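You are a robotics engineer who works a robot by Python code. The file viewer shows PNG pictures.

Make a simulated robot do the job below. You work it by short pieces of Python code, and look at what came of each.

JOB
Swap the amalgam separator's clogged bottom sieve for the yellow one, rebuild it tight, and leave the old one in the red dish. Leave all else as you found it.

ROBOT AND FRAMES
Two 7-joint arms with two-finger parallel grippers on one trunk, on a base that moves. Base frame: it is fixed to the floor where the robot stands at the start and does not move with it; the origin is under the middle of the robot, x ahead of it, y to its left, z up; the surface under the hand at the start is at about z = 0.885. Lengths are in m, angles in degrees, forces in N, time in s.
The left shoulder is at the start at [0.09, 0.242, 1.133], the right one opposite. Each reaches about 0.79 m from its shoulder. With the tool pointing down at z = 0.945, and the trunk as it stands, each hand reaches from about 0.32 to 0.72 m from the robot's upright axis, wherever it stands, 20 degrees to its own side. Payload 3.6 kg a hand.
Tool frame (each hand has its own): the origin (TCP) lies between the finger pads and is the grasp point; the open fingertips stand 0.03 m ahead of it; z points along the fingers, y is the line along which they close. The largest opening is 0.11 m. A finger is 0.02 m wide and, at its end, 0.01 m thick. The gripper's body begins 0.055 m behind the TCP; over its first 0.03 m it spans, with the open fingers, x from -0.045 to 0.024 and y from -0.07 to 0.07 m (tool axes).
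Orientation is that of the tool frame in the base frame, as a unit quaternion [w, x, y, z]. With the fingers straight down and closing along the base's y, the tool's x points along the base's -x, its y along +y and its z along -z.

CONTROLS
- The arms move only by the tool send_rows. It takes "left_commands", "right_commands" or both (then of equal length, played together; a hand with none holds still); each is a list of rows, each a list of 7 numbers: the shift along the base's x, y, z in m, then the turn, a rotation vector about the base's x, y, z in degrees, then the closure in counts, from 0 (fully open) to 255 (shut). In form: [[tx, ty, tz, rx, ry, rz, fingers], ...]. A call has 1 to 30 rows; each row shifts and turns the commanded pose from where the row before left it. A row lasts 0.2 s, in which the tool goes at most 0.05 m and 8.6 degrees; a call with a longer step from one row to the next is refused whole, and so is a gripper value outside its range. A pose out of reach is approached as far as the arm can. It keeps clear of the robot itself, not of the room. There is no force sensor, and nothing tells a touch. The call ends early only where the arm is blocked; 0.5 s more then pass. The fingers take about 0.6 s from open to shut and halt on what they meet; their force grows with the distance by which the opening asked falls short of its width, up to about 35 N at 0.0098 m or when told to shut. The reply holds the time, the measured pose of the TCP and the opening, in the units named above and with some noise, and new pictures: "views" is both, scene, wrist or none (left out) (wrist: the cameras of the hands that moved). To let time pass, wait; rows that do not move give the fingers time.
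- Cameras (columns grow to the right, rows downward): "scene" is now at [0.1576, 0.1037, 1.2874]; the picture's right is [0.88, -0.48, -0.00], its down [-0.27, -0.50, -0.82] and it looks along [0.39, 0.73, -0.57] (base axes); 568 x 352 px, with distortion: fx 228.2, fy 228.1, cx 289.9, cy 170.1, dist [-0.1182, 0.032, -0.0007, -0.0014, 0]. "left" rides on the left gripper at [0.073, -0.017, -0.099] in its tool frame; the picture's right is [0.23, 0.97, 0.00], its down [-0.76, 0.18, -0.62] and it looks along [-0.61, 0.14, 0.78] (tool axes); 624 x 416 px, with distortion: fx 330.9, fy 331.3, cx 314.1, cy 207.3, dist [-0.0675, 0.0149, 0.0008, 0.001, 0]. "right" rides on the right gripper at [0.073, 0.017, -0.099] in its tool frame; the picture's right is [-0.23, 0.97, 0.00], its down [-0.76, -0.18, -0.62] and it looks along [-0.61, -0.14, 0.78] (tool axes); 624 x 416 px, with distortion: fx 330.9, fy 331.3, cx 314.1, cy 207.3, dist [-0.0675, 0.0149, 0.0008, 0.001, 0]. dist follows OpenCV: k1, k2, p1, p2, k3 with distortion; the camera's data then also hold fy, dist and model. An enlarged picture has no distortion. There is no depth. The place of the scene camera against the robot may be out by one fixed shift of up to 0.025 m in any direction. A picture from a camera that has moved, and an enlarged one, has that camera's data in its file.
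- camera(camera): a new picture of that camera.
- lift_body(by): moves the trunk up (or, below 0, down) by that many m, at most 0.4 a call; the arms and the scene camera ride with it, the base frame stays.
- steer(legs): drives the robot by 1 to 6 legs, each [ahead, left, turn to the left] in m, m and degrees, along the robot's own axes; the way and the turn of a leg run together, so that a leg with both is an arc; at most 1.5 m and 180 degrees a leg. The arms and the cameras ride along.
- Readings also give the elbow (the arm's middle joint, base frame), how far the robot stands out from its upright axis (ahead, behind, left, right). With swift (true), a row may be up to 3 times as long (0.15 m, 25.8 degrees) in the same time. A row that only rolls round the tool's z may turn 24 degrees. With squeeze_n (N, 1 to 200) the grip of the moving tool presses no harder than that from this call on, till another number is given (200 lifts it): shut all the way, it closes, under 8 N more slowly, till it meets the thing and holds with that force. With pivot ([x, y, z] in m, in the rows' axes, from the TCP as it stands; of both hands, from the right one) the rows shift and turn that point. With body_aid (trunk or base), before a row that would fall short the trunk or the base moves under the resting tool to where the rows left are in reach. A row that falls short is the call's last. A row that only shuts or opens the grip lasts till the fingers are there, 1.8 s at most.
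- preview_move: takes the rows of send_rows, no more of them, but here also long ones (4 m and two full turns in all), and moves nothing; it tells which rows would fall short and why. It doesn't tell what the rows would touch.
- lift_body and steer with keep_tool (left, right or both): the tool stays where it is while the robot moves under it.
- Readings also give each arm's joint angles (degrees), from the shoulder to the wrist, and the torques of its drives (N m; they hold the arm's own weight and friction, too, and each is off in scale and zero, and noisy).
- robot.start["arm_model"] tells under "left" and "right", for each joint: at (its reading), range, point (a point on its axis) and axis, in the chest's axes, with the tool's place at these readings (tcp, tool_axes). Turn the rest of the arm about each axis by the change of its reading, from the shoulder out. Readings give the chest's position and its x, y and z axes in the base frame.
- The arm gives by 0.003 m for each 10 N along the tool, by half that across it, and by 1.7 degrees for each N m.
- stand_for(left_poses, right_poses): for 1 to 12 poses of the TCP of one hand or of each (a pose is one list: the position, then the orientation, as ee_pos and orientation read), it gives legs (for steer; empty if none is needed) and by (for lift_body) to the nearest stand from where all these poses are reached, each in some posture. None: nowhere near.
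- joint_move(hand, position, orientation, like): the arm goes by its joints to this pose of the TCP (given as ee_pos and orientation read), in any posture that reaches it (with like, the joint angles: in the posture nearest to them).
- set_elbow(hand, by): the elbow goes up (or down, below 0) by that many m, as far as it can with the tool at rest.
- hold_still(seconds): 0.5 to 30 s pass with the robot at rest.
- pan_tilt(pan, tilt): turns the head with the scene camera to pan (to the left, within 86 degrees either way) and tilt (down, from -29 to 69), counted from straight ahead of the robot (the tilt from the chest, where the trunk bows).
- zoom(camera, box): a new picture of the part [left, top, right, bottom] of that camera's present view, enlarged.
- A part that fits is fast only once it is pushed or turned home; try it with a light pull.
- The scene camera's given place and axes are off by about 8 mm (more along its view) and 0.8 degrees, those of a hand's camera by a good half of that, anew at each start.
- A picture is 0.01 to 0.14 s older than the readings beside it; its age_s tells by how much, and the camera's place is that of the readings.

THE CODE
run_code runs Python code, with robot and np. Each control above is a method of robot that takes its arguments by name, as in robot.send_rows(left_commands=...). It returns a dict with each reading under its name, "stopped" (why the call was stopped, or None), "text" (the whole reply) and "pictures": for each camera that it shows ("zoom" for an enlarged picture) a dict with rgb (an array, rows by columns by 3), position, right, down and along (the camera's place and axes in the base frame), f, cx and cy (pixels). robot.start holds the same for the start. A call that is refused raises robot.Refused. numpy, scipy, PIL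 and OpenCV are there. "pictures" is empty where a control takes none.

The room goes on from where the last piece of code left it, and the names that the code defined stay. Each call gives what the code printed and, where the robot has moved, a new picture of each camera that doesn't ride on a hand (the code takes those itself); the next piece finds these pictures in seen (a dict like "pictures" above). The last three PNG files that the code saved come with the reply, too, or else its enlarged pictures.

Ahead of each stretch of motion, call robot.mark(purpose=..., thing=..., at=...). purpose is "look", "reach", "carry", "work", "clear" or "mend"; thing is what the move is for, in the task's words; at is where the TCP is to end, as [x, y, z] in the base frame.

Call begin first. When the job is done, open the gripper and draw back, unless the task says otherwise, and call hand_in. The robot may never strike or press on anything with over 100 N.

Request:
begin()

```text
The code runs in /workdir/runs/start0.
t: 0.0
left_ee_pos: [0.3842, 0.4516, 1.0802]
left_orientation: [0.0, 0.0, 1.0, 0.0]
left_finger_gap: 0.1101
left_joint angles: [106.9, -16.6, 69.5, 111.7, 23.3, 138.7, 28.7]
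left_joint torques: [14.83, 0.07, -6.2, -2.29, 0.05, -0.02, 0.02]
left_elbow: [0.3949, 0.1807, 1.1745]
right_ee_pos: [0.3442, 0.0562, 1.1168]
right_orientation: [-0.002, 0.0, 1.0, 0.0]
right_finger_gap: 0.1102
right_joint angles: [135.3, 3.9, -89.6, 100.9, -88.9, 104.5, -116.8]
right_joint torques: [11.58, 2.58, 4.76, -3.43, 0.13, 0.0, -0.21]
right_elbow: [0.3492, -0.2363, 1.3075]
trunk travel left (down, up): [-0.25, 0.513]
robot x, y, heading: [-0.0017, 0.0018, 0.0]
stands out: [0.464, 0.275, 0.522, 0.304]
chest position: [0.0708, -0.0005, 1.1364]
chest axes: [[0.9805, 0.0, -0.1965], [0.0, 1.0, -0.0001], [0.1965, 0.0001, 0.9805]]
head pan, tilt: [61.6, 34.4]
at 0 s; pictures: scene
```

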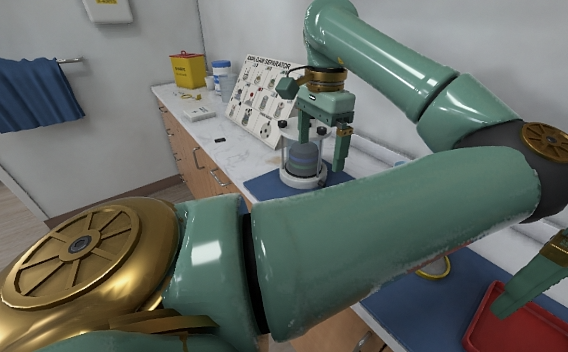

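```python
from PIL import Image
import cv2, json
def save(p,name,scale=1):
    im=Image.fromarray(np.asarray(p['rgb']).astype(np.uint8))
    if scale!=1: im=im.resize((int(im.width*scale),int(im.height*scale)),Image.LANCZOS)
    im.save(name)
print(robot.start.keys())
print({k:v for k,v in robot.start.items() if k not in('pictures','text')})
L=robot.camera(camera='left'); R=robot.camera(camera='right')
pl=L['pictures']['left']; pr=R['pictures']['right']
print({k:v for k,v in pl.items() if k!='rgb'})
save(pl,'l.png',2); save(pr,'r.png',2)
z=robot.zoom(camera='scene',box=[215,45,345,155])
save(z['pictures']['zoom'],'z.png')
print(z['text'])
```

```text
dict_keys(['stopped', 'text', 't', 'left_ee_pos', 'left_orientation', 'left_finger_gap', 'left_joint angles', 'left_joint torques', 'left_elbow', 'right_ee_pos', 'right_orientation', 'right_finger_gap', 'right_joint angles', 'right_joint torques', 'right_elbow', 'trunk travel left (down, up)', 'robot x, y, heading', 'stands out', 'chest position', 'chest axes', 'head pan, tilt', 'pictures', 'arm_model'])
{'stopped': None, 't': 0.0, 'left_ee_pos': [0.3842, 0.4516, 1.0802], 'left_orientation': [0.0, 0.0, 1.0, 0.0], 'left_finger_gap': 0.1101, 'left_joint angles': [106.9, -16.6, 69.5, 111.7, 23.3, 138.7, 28.7], 'left_joint torques': [14.83, 0.07, -6.2, -2.29, 0.05, -0.02, 0.02], 'left_elbow': [0.3949, 0.1807, 1.1745], 'right_ee_pos': [0.3442, 0.0562, 1.1168], 'right_orientation': [-0.002, 0.0, 1.0, 0.0], 'right_finger_gap': 0.1102, 'right_joint angles': [135.3, 3.9, -89.6, 100.9, -88.9, 104.5, -116.8], 'right_joint torques': [11.58, 2.58, 4.76, -3.43, 0.13, 0.0, -0.21], 'right_elbow': [0.3492, -0.2363, 1.3075], 'trunk travel left (down, up)': [-0.25, 0.513], 'robot x, y, heading': [-0.0017, 0.0018, 0.0], 'stands out': [0.464, 0.275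, 0.522, 0.304], 'chest position': [0.0708, -0.0005, 1.1364], 'chest axes': [[0.9805, 0.0, -0.1965], [0.0, 1.0, -0.0001], [0.1965, 0.0001, 0.9805]], 'head pan, tilt': [61.6, 34.4], 'arm_model': {'left': {'at': [106.85, -16.6, 69.48, 111.69, 23.34, 138.71, 28.71], 'range': [[-66.0, 170.0], [-23.0, 147.0], [-147.0, 147.0], [2.0, 144.0], [-164.0, 164.0], [-164.0, 164.0], [-172.0, 172.0]], 'point': [[0.0193, 0.1735, 0.0002], [0.0193, 0.2416, 0.0002], [0.1051, 0.2148, 0.0262], [0.3099, 0.1786, 0.0991], [0.3184, 0.2671, 0.137], [0.2801, 0.4511, 0.192], [0.2909, 0.4511, 0.1381]], 'axis': [[0.0, -1.0, -0.0001], [-0.2905, -0.0001, 0.9569], [-0.917, 0.2858, -0.2783], [-0.3679, -0.336, 0.867], [0.1956, -0.9395, -0.2811], [-0.5065, -0.7598, 0.4077], [-0.197, -0.001, 0.9804]], 'slides': [False, False, False, False, False, False, False], 'tcp': [0.3175, 0.4513, 0.0058], 'tool_axes': [[-0.9804, 0.0004, -0.197], [0.0002, 1.0, 0.001], [0.197, 0.001, -0.9804]]}, 'right': {'at': [135.3, 3.9, -89.58, 100.89, -88.95, 104.51, -116.84], 'range': [[-66.0, 170.0], [-23.0, 147.0], [-147.0, 147.0], [2.0, 144.0], [-164.0, 164.0], [-164.0, 164.0], [-172.0, 172.0]], 'point': [[0.0193, -0.1738, 0.0001], [0.0193, -0.2418, 0.0001], [0.085, -0.2482, 0.0666], [0.2394, -0.234, 0.2231], [0.2513, -0.139, 0.2362], [0.2336, 0.0554, 0.2203], [0.2443, 0.0554, 0.1663]], 'axis': [[0.0, -1.0, -0.0001], [0.7112, 0.0001, -0.703], [0.7014, -0.068, 0.7096], [-0.7115, -0.0074, 0.7026], [-0.0907, 0.9925, -0.0814], [-0.6599, 0.391, -0.6416], [0.1956, 0.0003, -0.9807]], 'slides': [False, False, False, False, False, False, False], 'tcp': [0.2707, 0.0555, 0.0339], 'tool_axes': [[-0.9807, -0.0002, -0.1956], [-0.0002, 1.0, 0.0002], [0.1956, 0.0003, -0.9807]]}}}
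{'position': array([0.3113, 0.4354, 1.1793]), 'right': array([-2.273e-01,  9.738e-01,  7.000e-04]), 'down': array([0.7615, 0.1773, 0.6234]), 'along': array([ 0.6069,  0.1422, -0.7819]), 'f': 330.9, 'cx': 314.1, 'cy': 207.3, 'fy': 331.3, 'dist': array([-0.0675,  0.0149,  0.0008,  0.001 ,  0.    ]), 'model': 'radial', 'age_s': 0.046}
3.03 times; it has an f, cx and cy of its own
at 0 s; pictures: l.png, r.png, z.png
```

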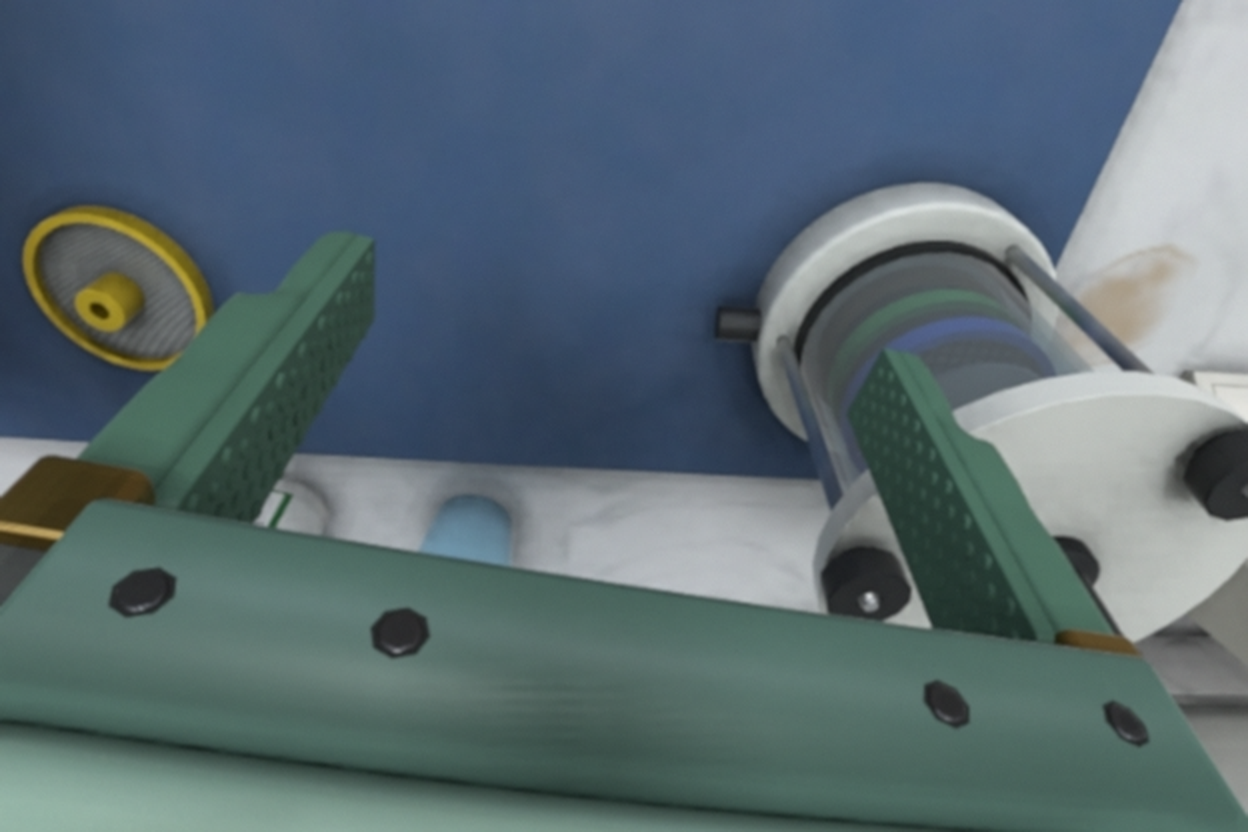

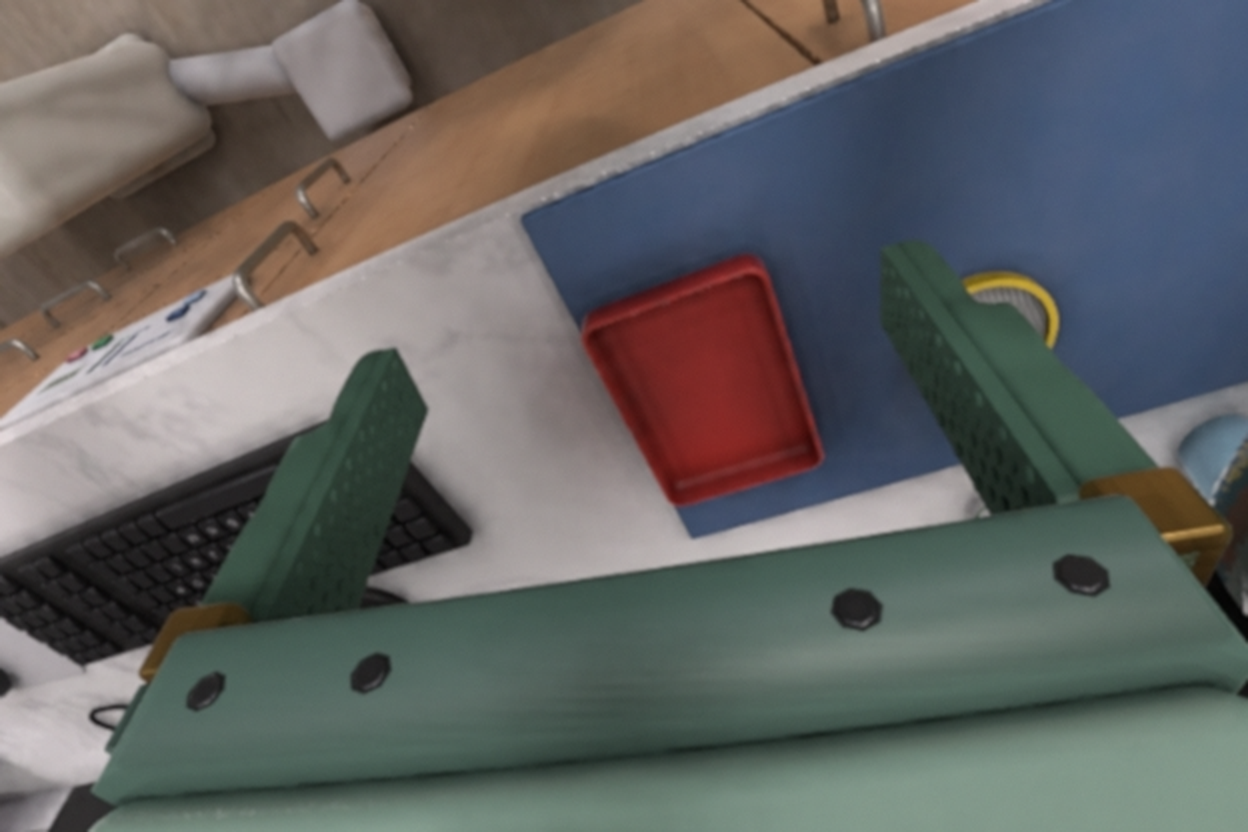

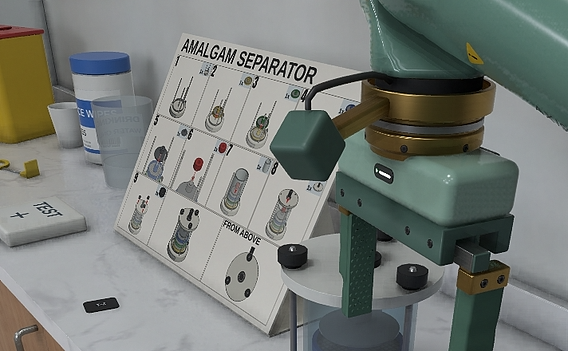

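```python
def zoom(cam,box,name,scale=2):
    z=robot.zoom(camera=cam,box=box)['pictures']['zoom']; save(z,name,scale); return z
z1=zoom('scene',[232,52,292,92],'z1.png',2.5)
z2=zoom('scene',[228,82,288,122],'z2.png',2.5)
z3=zoom('scene',[228,106,288,146],'z3.png',2.5)
```

```text
at 0 s; pictures: z1.png, z2.png, z3.png
```

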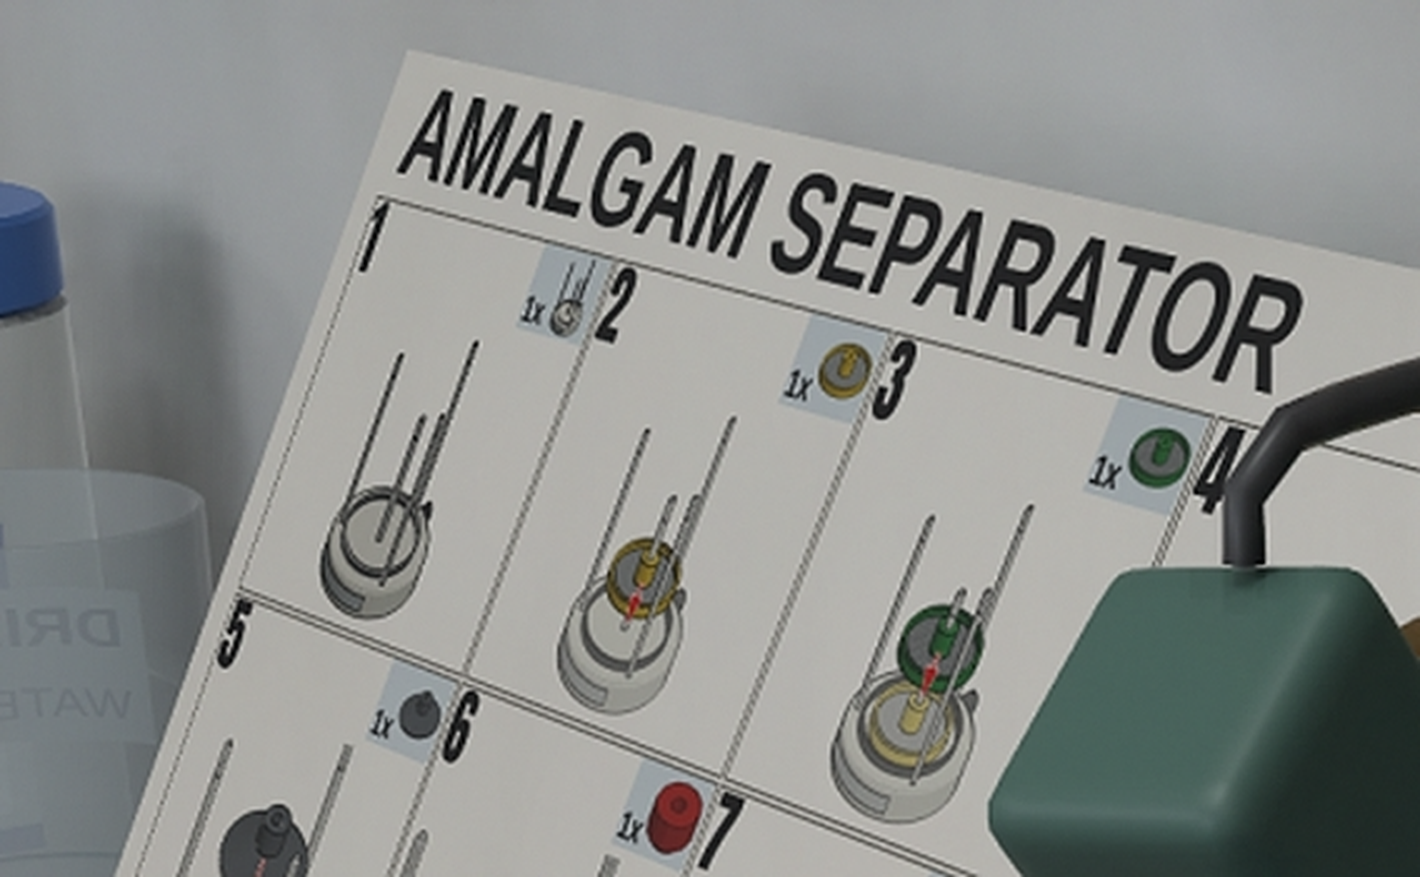

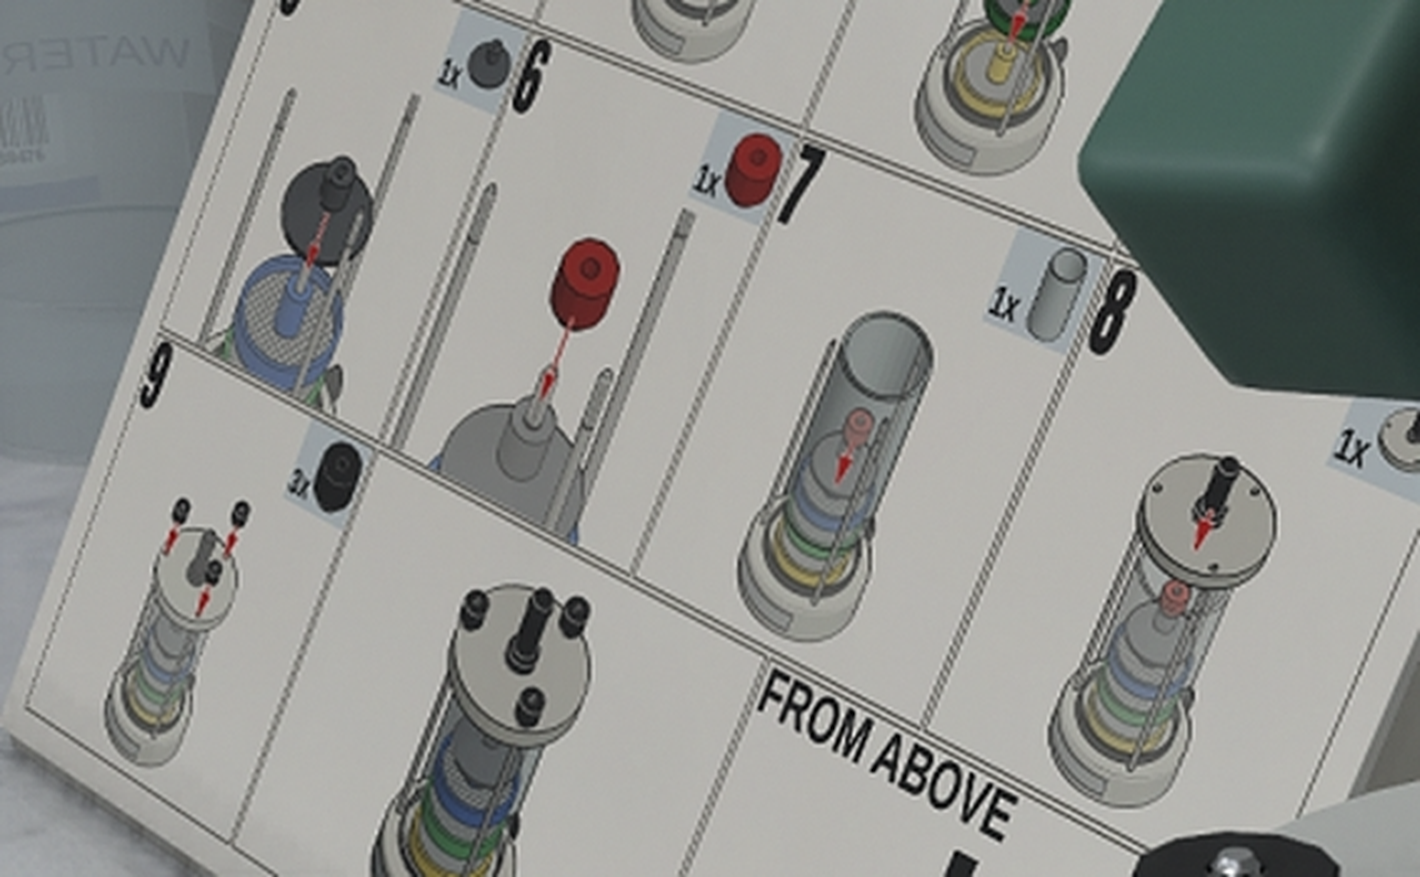

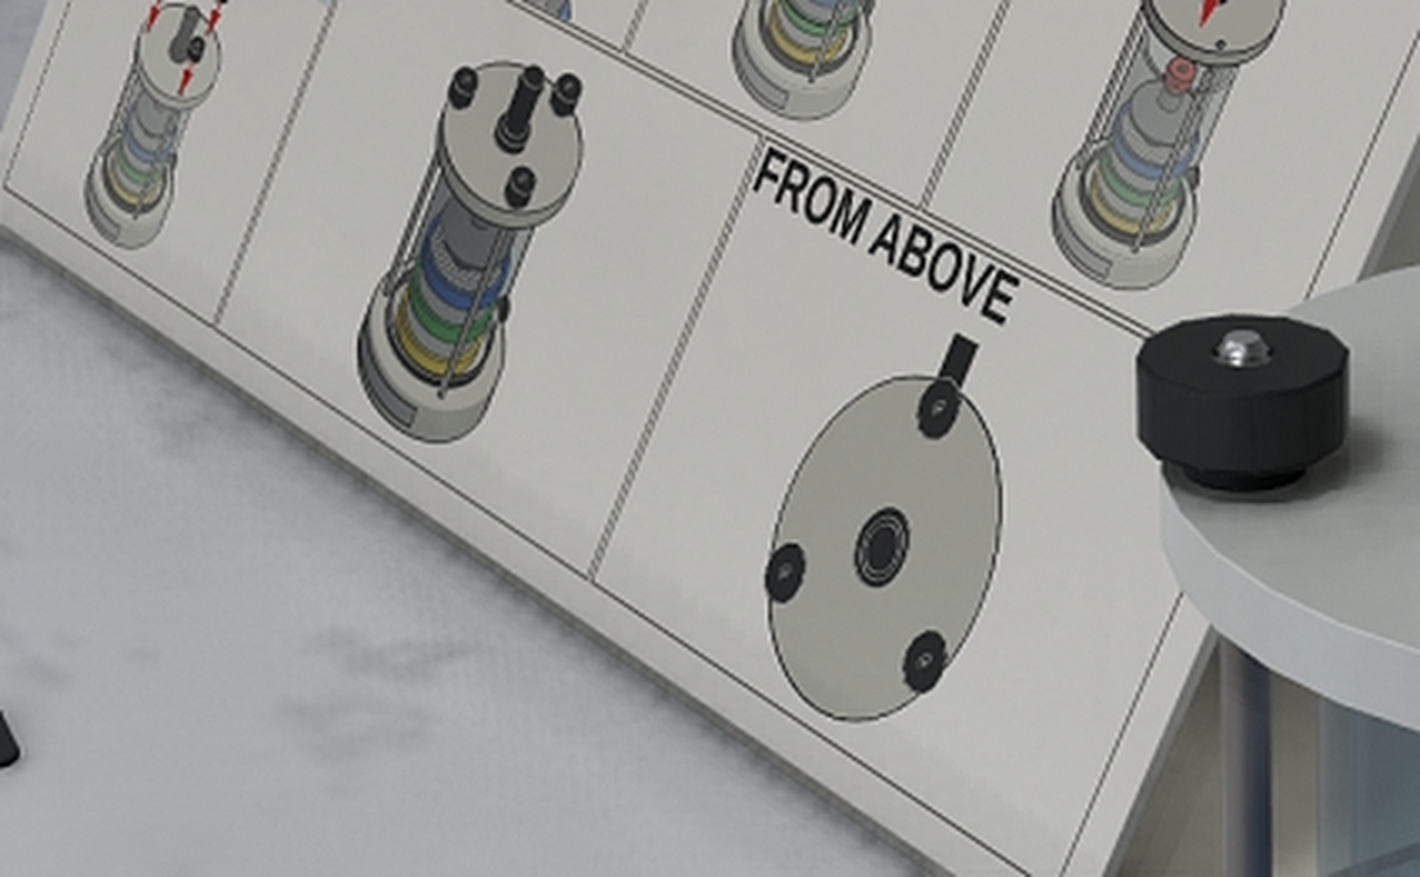

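```python
z4=zoom('scene',[250,112,365,195],'z1.png',2.5)
z5=zoom('left',[340,80,624,330],'z2.png',2)
z6=zoom('left',[0,85,130,200],'z3.png',2)
```

```text
at 0 s; pictures: z1.png, z2.png, z3.png
```

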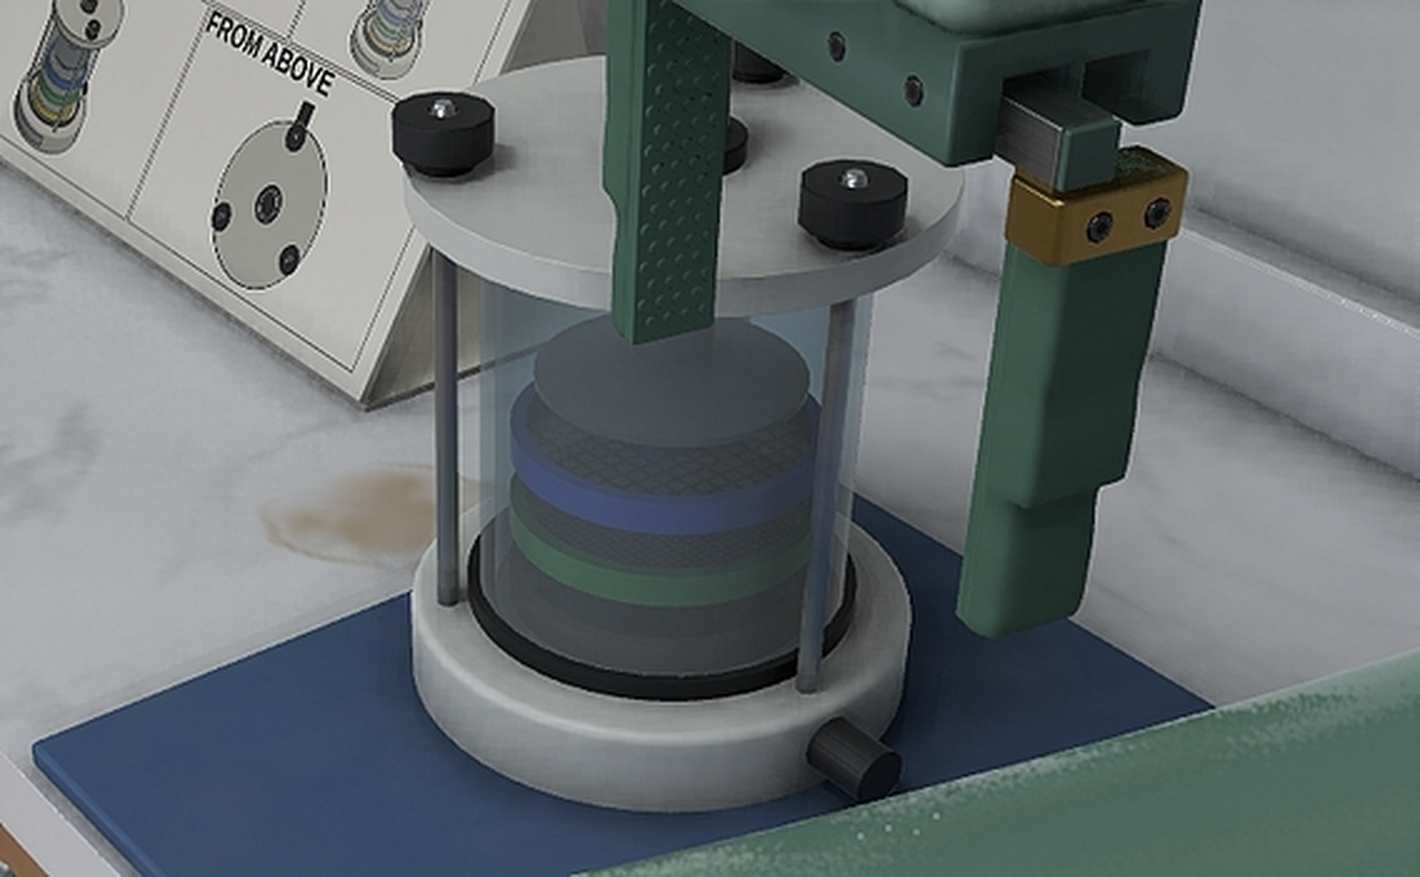

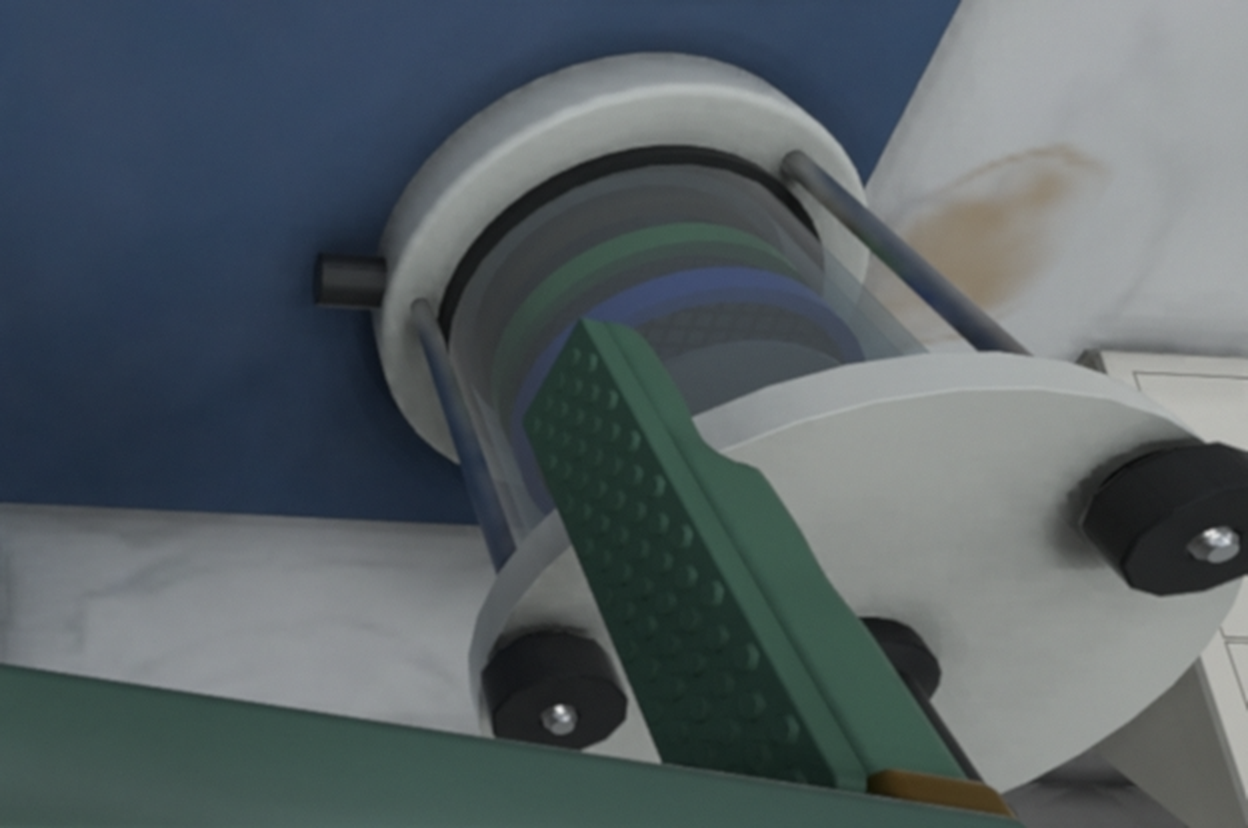

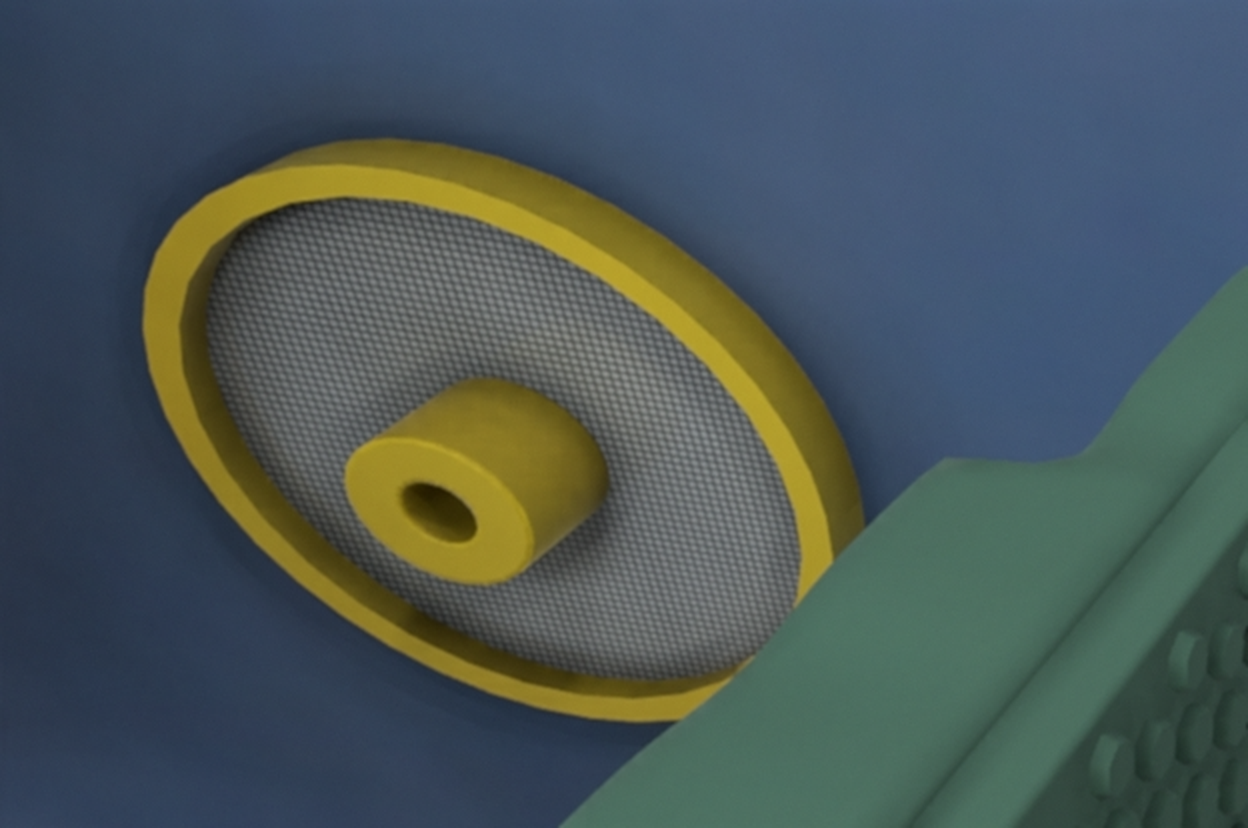

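```python
from scipy.spatial.transform import Rotation as Rot
from scipy.optimize import least_squares
np.set_printoptions(precision=4,suppress=True,linewidth=150)
def Kd(p):
    K=np.array([[p['f'],0,p['cx']],[0,p.get('fy',p['f']),p['cy']],[0,0,1.]])
    d=np.array(p['dist'],float) if p.get('dist') is not None else np.zeros(5)
    return K,d
def Rc(p): return np.array([p['right'],p['down'],p['along']],float).T
def ray(p,u,v):
    K,d=Kd(p)
    x=cv2.undistortPointsIter(np.array([[[u,v]]],float),K,d,None,None,(3,100,1e-9))[0,0]
    r=Rc(p)@np.array([x[0],x[1],1]); return np.array(p['position'],float),r/np.linalg.norm(r)
def onz(p,u,v,z):
    o,r=ray(p,u,v); return o+r*(z-o[2])/r[2]
def proj(p,X):
    X=np.atleast_2d(np.array(X,float)); K,d=Kd(p)
    c=(X-np.array(p['position']))@Rc(p)
    return cv2.projectPoints(c,np.zeros(3),np.zeros(3),K,d)[0][:,0]
def tri(obs):
    A=np.zeros((3,3));b=np.zeros(3);rs=[]
    for p,u,v in obs:
        o,r=ray(p,u,v);M=np.eye(3)-np.outer(r,r);A+=M;b+=M@o;rs.append((o,M))
    X=np.linalg.solve(A,b); return X,[float(np.linalg.norm(M@(X-o))) for o,M in rs]
ps=robot.start['pictures']['scene']
print({k:v for k,v in z4.items() if k!='rgb'},z4['rgb'].shape)
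print({k:v for k,v in z5.items() if k!='rgb'},z5['rgb'].shape)
# rod tips
print('rodA(far left)',tri([(z4,443/2.5,105/2.5),(z5,1215/2,545/2)]))
print('rodB(near outlet)',tri([(z4,854/2.5,177/2.5),(z5,559/2,718/2)]))
print('rodA foot',tri([(z4,449/2.5,601/2.5),(z5,793/2,164/2)]))
print('rodB foot',tri([(z4,807/2.5,689/2.5),(z5,422/2,308/2)]))
print('outlet',tri([(z4,881/2.5,776/2.5),(z5,316/2,279/2)]))
for n,u,v in [('mat far edge1',0,437),('mat far 2',810,478),('mat left1',1185,0),('mat left 2',1057,265),('yellow',118,290),('bluecup',470,520),('bottle',290,510),('board corner',1190,375)]:
    print(n,onz(pl,u/2,v/2,0.887))
for n,u,v in [('mat c1',522,217),('mat c2',693,537),('mat near',1075,0),('mat far',1248,382),('dish',585,320),('dish',755,255),('dish',823,460),('dish',677,505),('counter edge',0,432),('counter edge',1000,0),('kb',470,540)]:
    print(n,onz(pr,u/2,v/2,0.887 if n!='dish' else 0.91))
print(onz(z4,33/2.5,748/2.5,0.887), onz(z4,365/2.5,410/2.5,0.885))
```

```text
{'position': array([0.1576, 0.1037, 1.2874]), 'right': array([ 0.8798, -0.4753, -0.0004]), 'down': array([-0.2691, -0.4973, -0.8248]), 'along': array([ 0.3918,  0.7258, -0.5654]), 'f': 946.9, 'cx': 208.3, 'cy': 245.9, 'age_s': 0.03} (351, 568, 3)
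{'position': array([0.3113, 0.4354, 1.1793]), 'right': array([-0.2273,  0.9738,  0.0007]), 'down': array([0.7615, 0.1773, 0.6234]), 'along': array([ 0.6069,  0.1422, -0.7819]), 'f': 518.0, 'cx': 88.8, 'cy': 211.4, 'age_s': 0.046} (414, 624, 3)
rodA(far left) (array([0.3905, 0.5986, 1.069 ]), [0.012318714904604322, 0.012318714904604122])
rodB(near outlet) (array([0.5153, 0.5841, 1.0196]), [0.0053244971567655884, 0.005324497156765571])
rodA foot (array([0.4076, 0.6367, 0.891 ]), [0.011728849313222864, 0.011728849313223101])
rodB foot (array([0.4893, 0.5599, 0.874 ]), [0.00924034150620306, 0.009240341506203118])
outlet (array([0.4903, 0.5225, 0.8669]), [0.008980406388907198, 0.008980406388907113])
mat far edge1 [0.6425 0.1162 0.887 ]
mat far 2 [0.5613 0.6087 0.887 ]
mat left1 [0.2859 0.6538 0.887 ]
mat left 2 [0.399 0.672 0.887]
yellow [0.518 0.217 0.887]
bluecup [0.6469 0.4081 0.887 ]
bottle [0.6654 0.2917 0.887 ]
board corner [0.4387 0.7892 0.887 ]
mat c1 [ 0.385  -0.0107  0.887 ]
mat c2 [0.647  0.0331 0.887 ]
mat near [0.3433 0.2547 0.887 ]
mat far [0.5872 0.4027 0.887 ]
dish [0.4385 0.0094 0.91  ]
dish [0.4219 0.101  0.91  ]
dish [0.5684 0.1269 0.91  ]
dish [0.5868 0.0309 0.91  ]
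counter edge [ 0.4397 -0.4081  0.887 ]
counter edge [0.3368 0.2219 0.887 ]
kb [ 0.6128 -0.1297  0.887 ]
[0.2855 0.6245 0.887 ] [0.4485 0.7554 0.885 ]
at 0 s; pictures: none, as the robot has not moved
```

```python
import pickle
SZ={'scene':(568,352),'left':(624,416),'right':(624,416)}
DB={}
def quat2R(q): return Rot.from_quat([q[1],q[2],q[3],q[0]]).as_matrix()
def R2quat(R):
    q=Rot.from_matrix(R).as_quat(); return [float(q[3]),float(q[0]),float(q[1]),float(q[2])]
def hires(cam,box,k=3,name=None):
    """mosaic of enlarged pictures -> one pinhole picture"""
    W,H=SZ[cam]; l,t,r,b=box
    tw,th=W/k*0.86,H/k*0.86
    nx=int(np.ceil((r-l)/tw)); ny=int(np.ceil((b-t)/th))
    zs=[];reads=[]
    for j in range(ny):
        for i in range(nx):
            cx=l+(i+.5)*(r-l)/nx; cy=t+(j+.5)*(b-t)/ny
            x0=min(max(cx-W/k/2,0),W-W/k); y0=min(max(cy-H/k/2,0),H-H/k)
            rr=robot.zoom(camera=cam,box=[int(round(x0)),int(round(y0)),int(round(x0+W/k)),int(round(y0+H/k))])
            zs.append(rr['pictures']['zoom']); reads.append(rr)
    base=robot.camera(camera=cam); pb=base['pictures'][cam]
    K,d=Kd(pb)
    c=cv2.undistortPoints(np.array([[[l,t]],[[r,t]],[[l,b]],[[r,b]]],float),K,d)[:,0]
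    F=pb['f']*k; x0,y0=c.min(0); x1,y1=c.max(0)
    w=int((x1-x0)*F);h=int((y1-y0)*F); CX=-x0*F;CY=-y0*F
    acc=np.zeros((h,w,3));wt=np.zeros((h,w))
    for z in zs:
        s=F/z['f']; M=np.array([[s,0,CX-s*z['cx']],[0,s,CY-s*z['cy']]])
        hh,ww=z['rgb'].shape[:2]
        m=np.minimum.outer(np.minimum(np.arange(hh),np.arange(hh)[::-1]),np.minimum(np.arange(ww),np.arange(ww)[::-1])).astype(np.float32)
        a=cv2.warpAffine(z['rgb'].astype(np.float32),M,(w,h),flags=cv2.INTER_CUBIC); mm=cv2.warpAffine(m,M,(w,h))**2
        acc+=a*mm[...,None];wt+=mm
    out=dict(rgb=np.clip(acc/np.maximum(wt,1e-6)[...,None],0,255).astype(np.uint8),f=F,cx=CX,cy=CY,cam=cam)
    for key in('position','right','down','along'): out[key]=np.mean([z[key] for z in zs]+[pb[key]],0)
    out['read']={k_:v for k_,v in base.items() if k_ not in('pictures','text')}
    out['raw']=pb
    if name: DB[name]=out
    return out
def show(p,name,box=None,scale=1,pts=None,grid=0,gamma=1):
    im=p['rgb']; 
    if box is None: box=[0,0,im.shape[1],im.shape[0]]
    l,t,r,b=[int(x) for x in box]
    M=np.array([[scale,0,-l*scale],[0,scale,-t*scale]],float)
    im=cv2.warpAffine(im,M,(int((r-l)*scale),int((b-t)*scale)),flags=cv2.INTER_CUBIC if scale>=1 else cv2.INTER_LINEAR)
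    if gamma!=1: im=(255*(im/255.)**gamma).astype(np.uint8)
    if grid:
        for x in range((l//grid+1)*grid,r,grid):
            cv2.line(im,(int((x-l)*scale),0),(int((x-l)*scale),12),(255,255,0),1); cv2.putText(im,str(x),(int((x-l)*scale)+2,22),0,0.4,(255,255,0),1)
        for y in range((t//grid+1)*grid,b,grid):
            cv2.line(im,(0,int((y-t)*scale)),(12,int((y-t)*scale)),(255,255,0),1); cv2.putText(im,str(y),(14,int((y-t)*scale)+4),0,0.4,(255,255,0),1)
    if pts is not None:
        for u,v in np.atleast_2d(pts):
            if abs(u)<1e4 and abs(v)<1e4: cv2.circle(im,(int((u-l)*scale*16),int((v-t)*scale*16)),16,(255,0,255),-1,cv2.LINE_AA,4)
    if name: Image.fromarray(im).save(name)
    return im
L0=hires('left',[0,60,624,340],4,'L0'); S0=hires('scene',[235,50,375,200],6,'S0')
print(L0['rgb'].shape,S0['rgb'].shape,L0['read'].keys())
show(L0,'a.png',scale=0.6); show(S0,'b.png',scale=1.3)
```

```text
(1193, 2659, 3) (939, 878, 3) dict_keys(['stopped', 'taken'])
at 0 s; pictures: a.png, b.png
```

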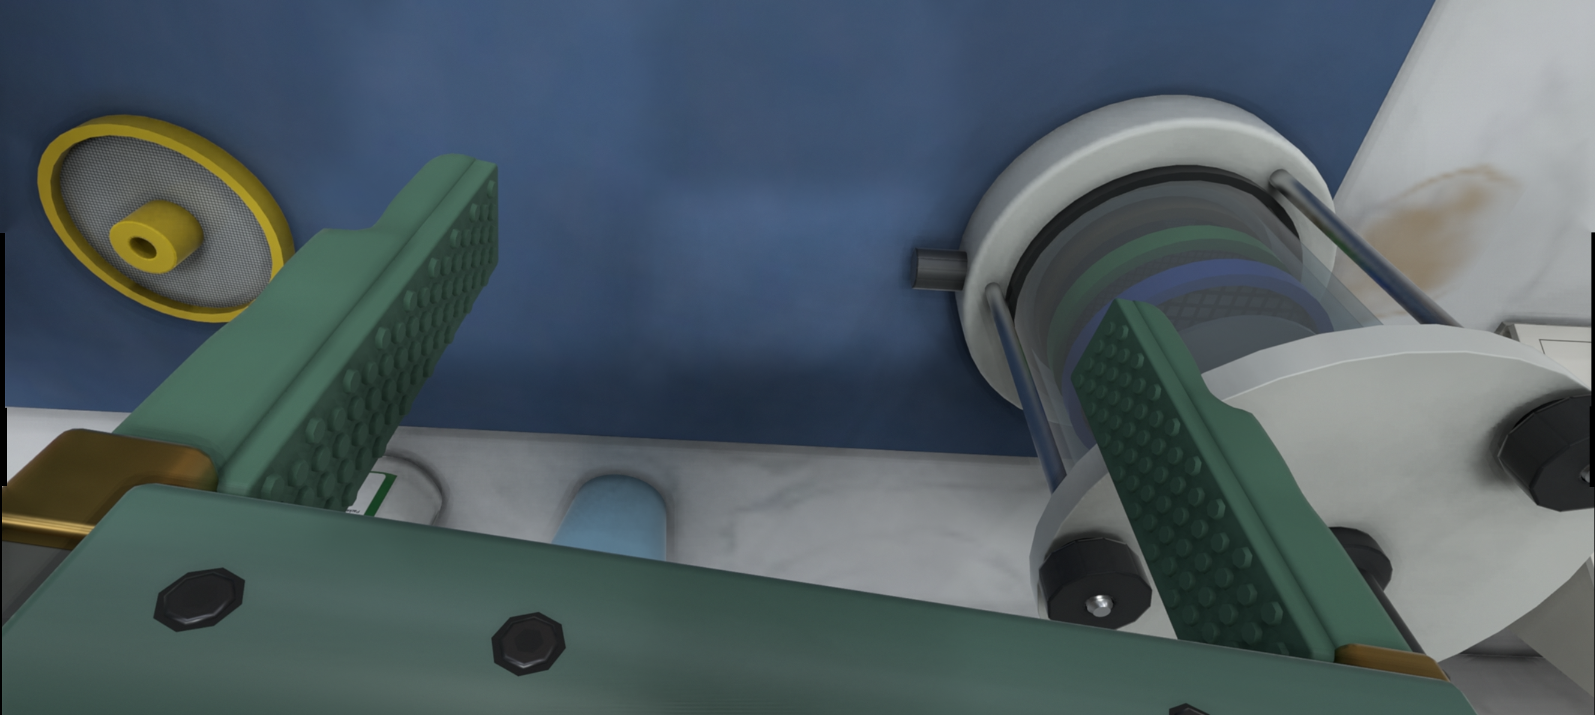

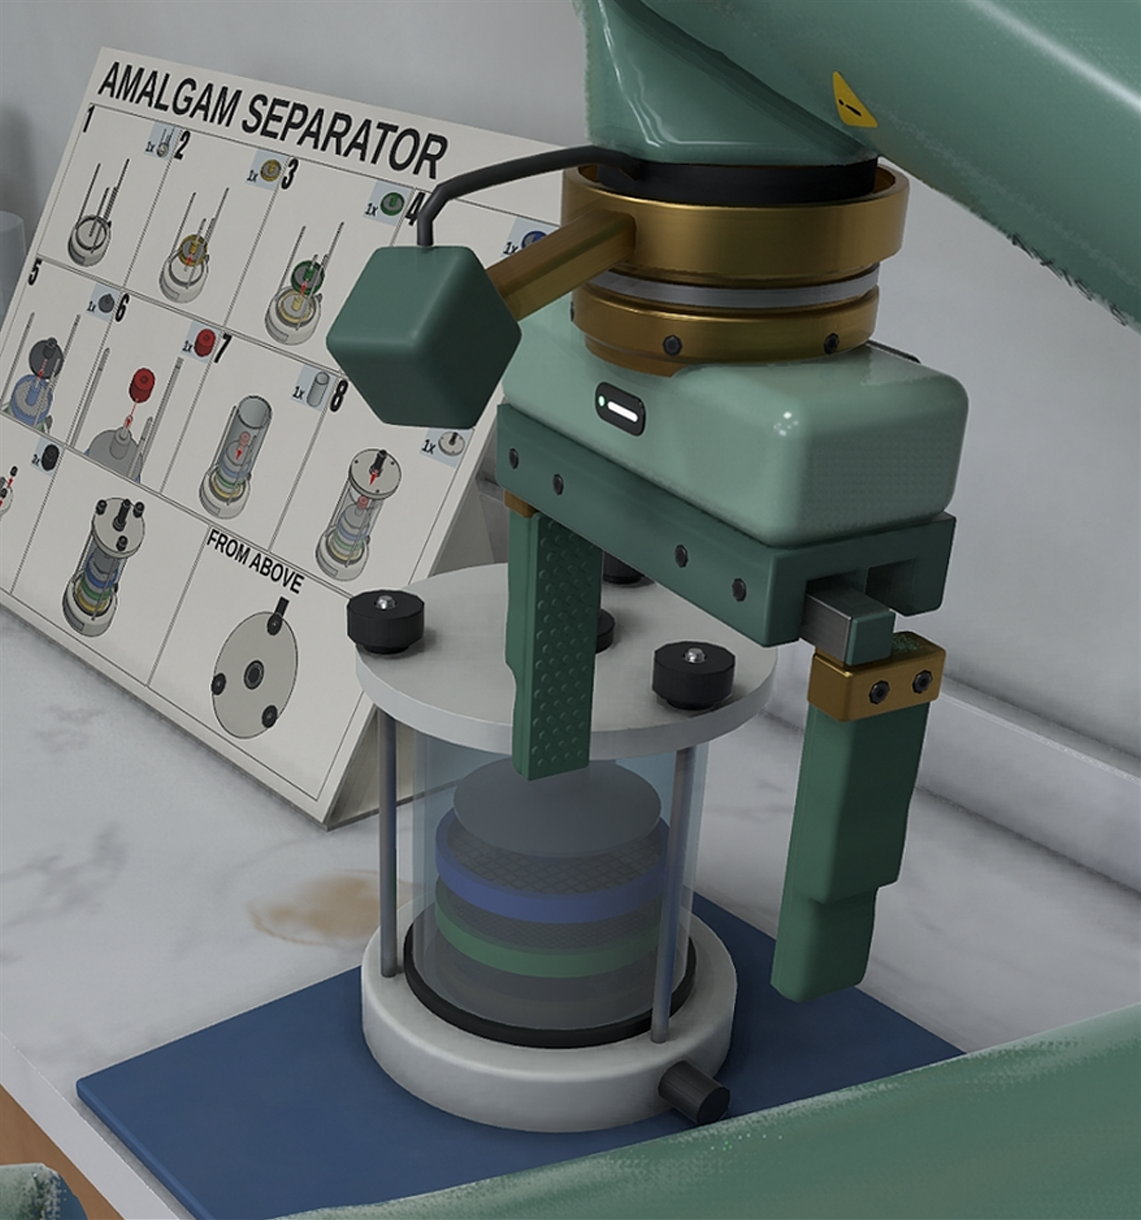

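```python
print(L0['read'])
Rt0=quat2R(robot.start['left_orientation']); Pt0=np.array(robot.start['left_ee_pos'])
print(Rt0.T@(L0['position']-Pt0), Rt0.T@Rc(L0))
print([robot.camera(camera='left')['pictures']['left']['position'] for i in range(3)])
fp=np.array([[sx*.01,sy*.055,z] for sy in(-1,1) for sx in(1,-1) for z in(.03,0)])
W=Pt0+fp@Rt0.T
uv=proj(L0,W); print(np.c_[fp,uv])
show(L0,'a.png',box=[300,200,950,900],scale=1.8,pts=uv,grid=50,gamma=0.7)
show(L0,'b.png',box=[1700,430,2350,1150],scale=1.8,pts=uv,grid=50,gamma=0.7)
print(proj(S0,W))
show(S0,'c.png',box=[360,280,780,800],scale=2.5,pts=proj(S0,W),grid=50,gamma=0.7)
```

```text
{'stopped': None, 'taken': ''}
[ 0.0729 -0.0162 -0.0991] [[ 0.2273 -0.7615 -0.6069]
 [ 0.9738  0.1773  0.1422]
 [-0.0007 -0.6234  0.7819]]
[array([0.3113, 0.4354, 1.1793]), array([0.3113, 0.4354, 1.1793]), array([0.3113, 0.4354, 1.1793])]
[[   0.01     -0.055     0.03    827.4117  239.285 ]
 [   0.01     -0.055     0.      717.5873  380.7676]
 [  -0.01     -0.055     0.03    829.1727  410.166 ]
 [  -0.01     -0.055     0.      730.5878  570.3845]
 [   0.01      0.055     0.03   1831.5947  453.2295]
 [   0.01      0.055     0.     1922.6927  617.0155]
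 [  -0.01      0.055     0.03   1757.6567  591.4561]
 [  -0.01      0.055     0.     1828.1626  764.3366]]
[[504.5591 730.3533]
 [511.1968 647.5597]
 [556.4788 714.0524]
 [565.0781 632.1401]
 [339.0989 588.0071]
 [338.9886 513.6991]
 [385.5324 576.3609]
 [386.992  502.8188]]
at 0 s; pictures: a.png, b.png, c.png
```

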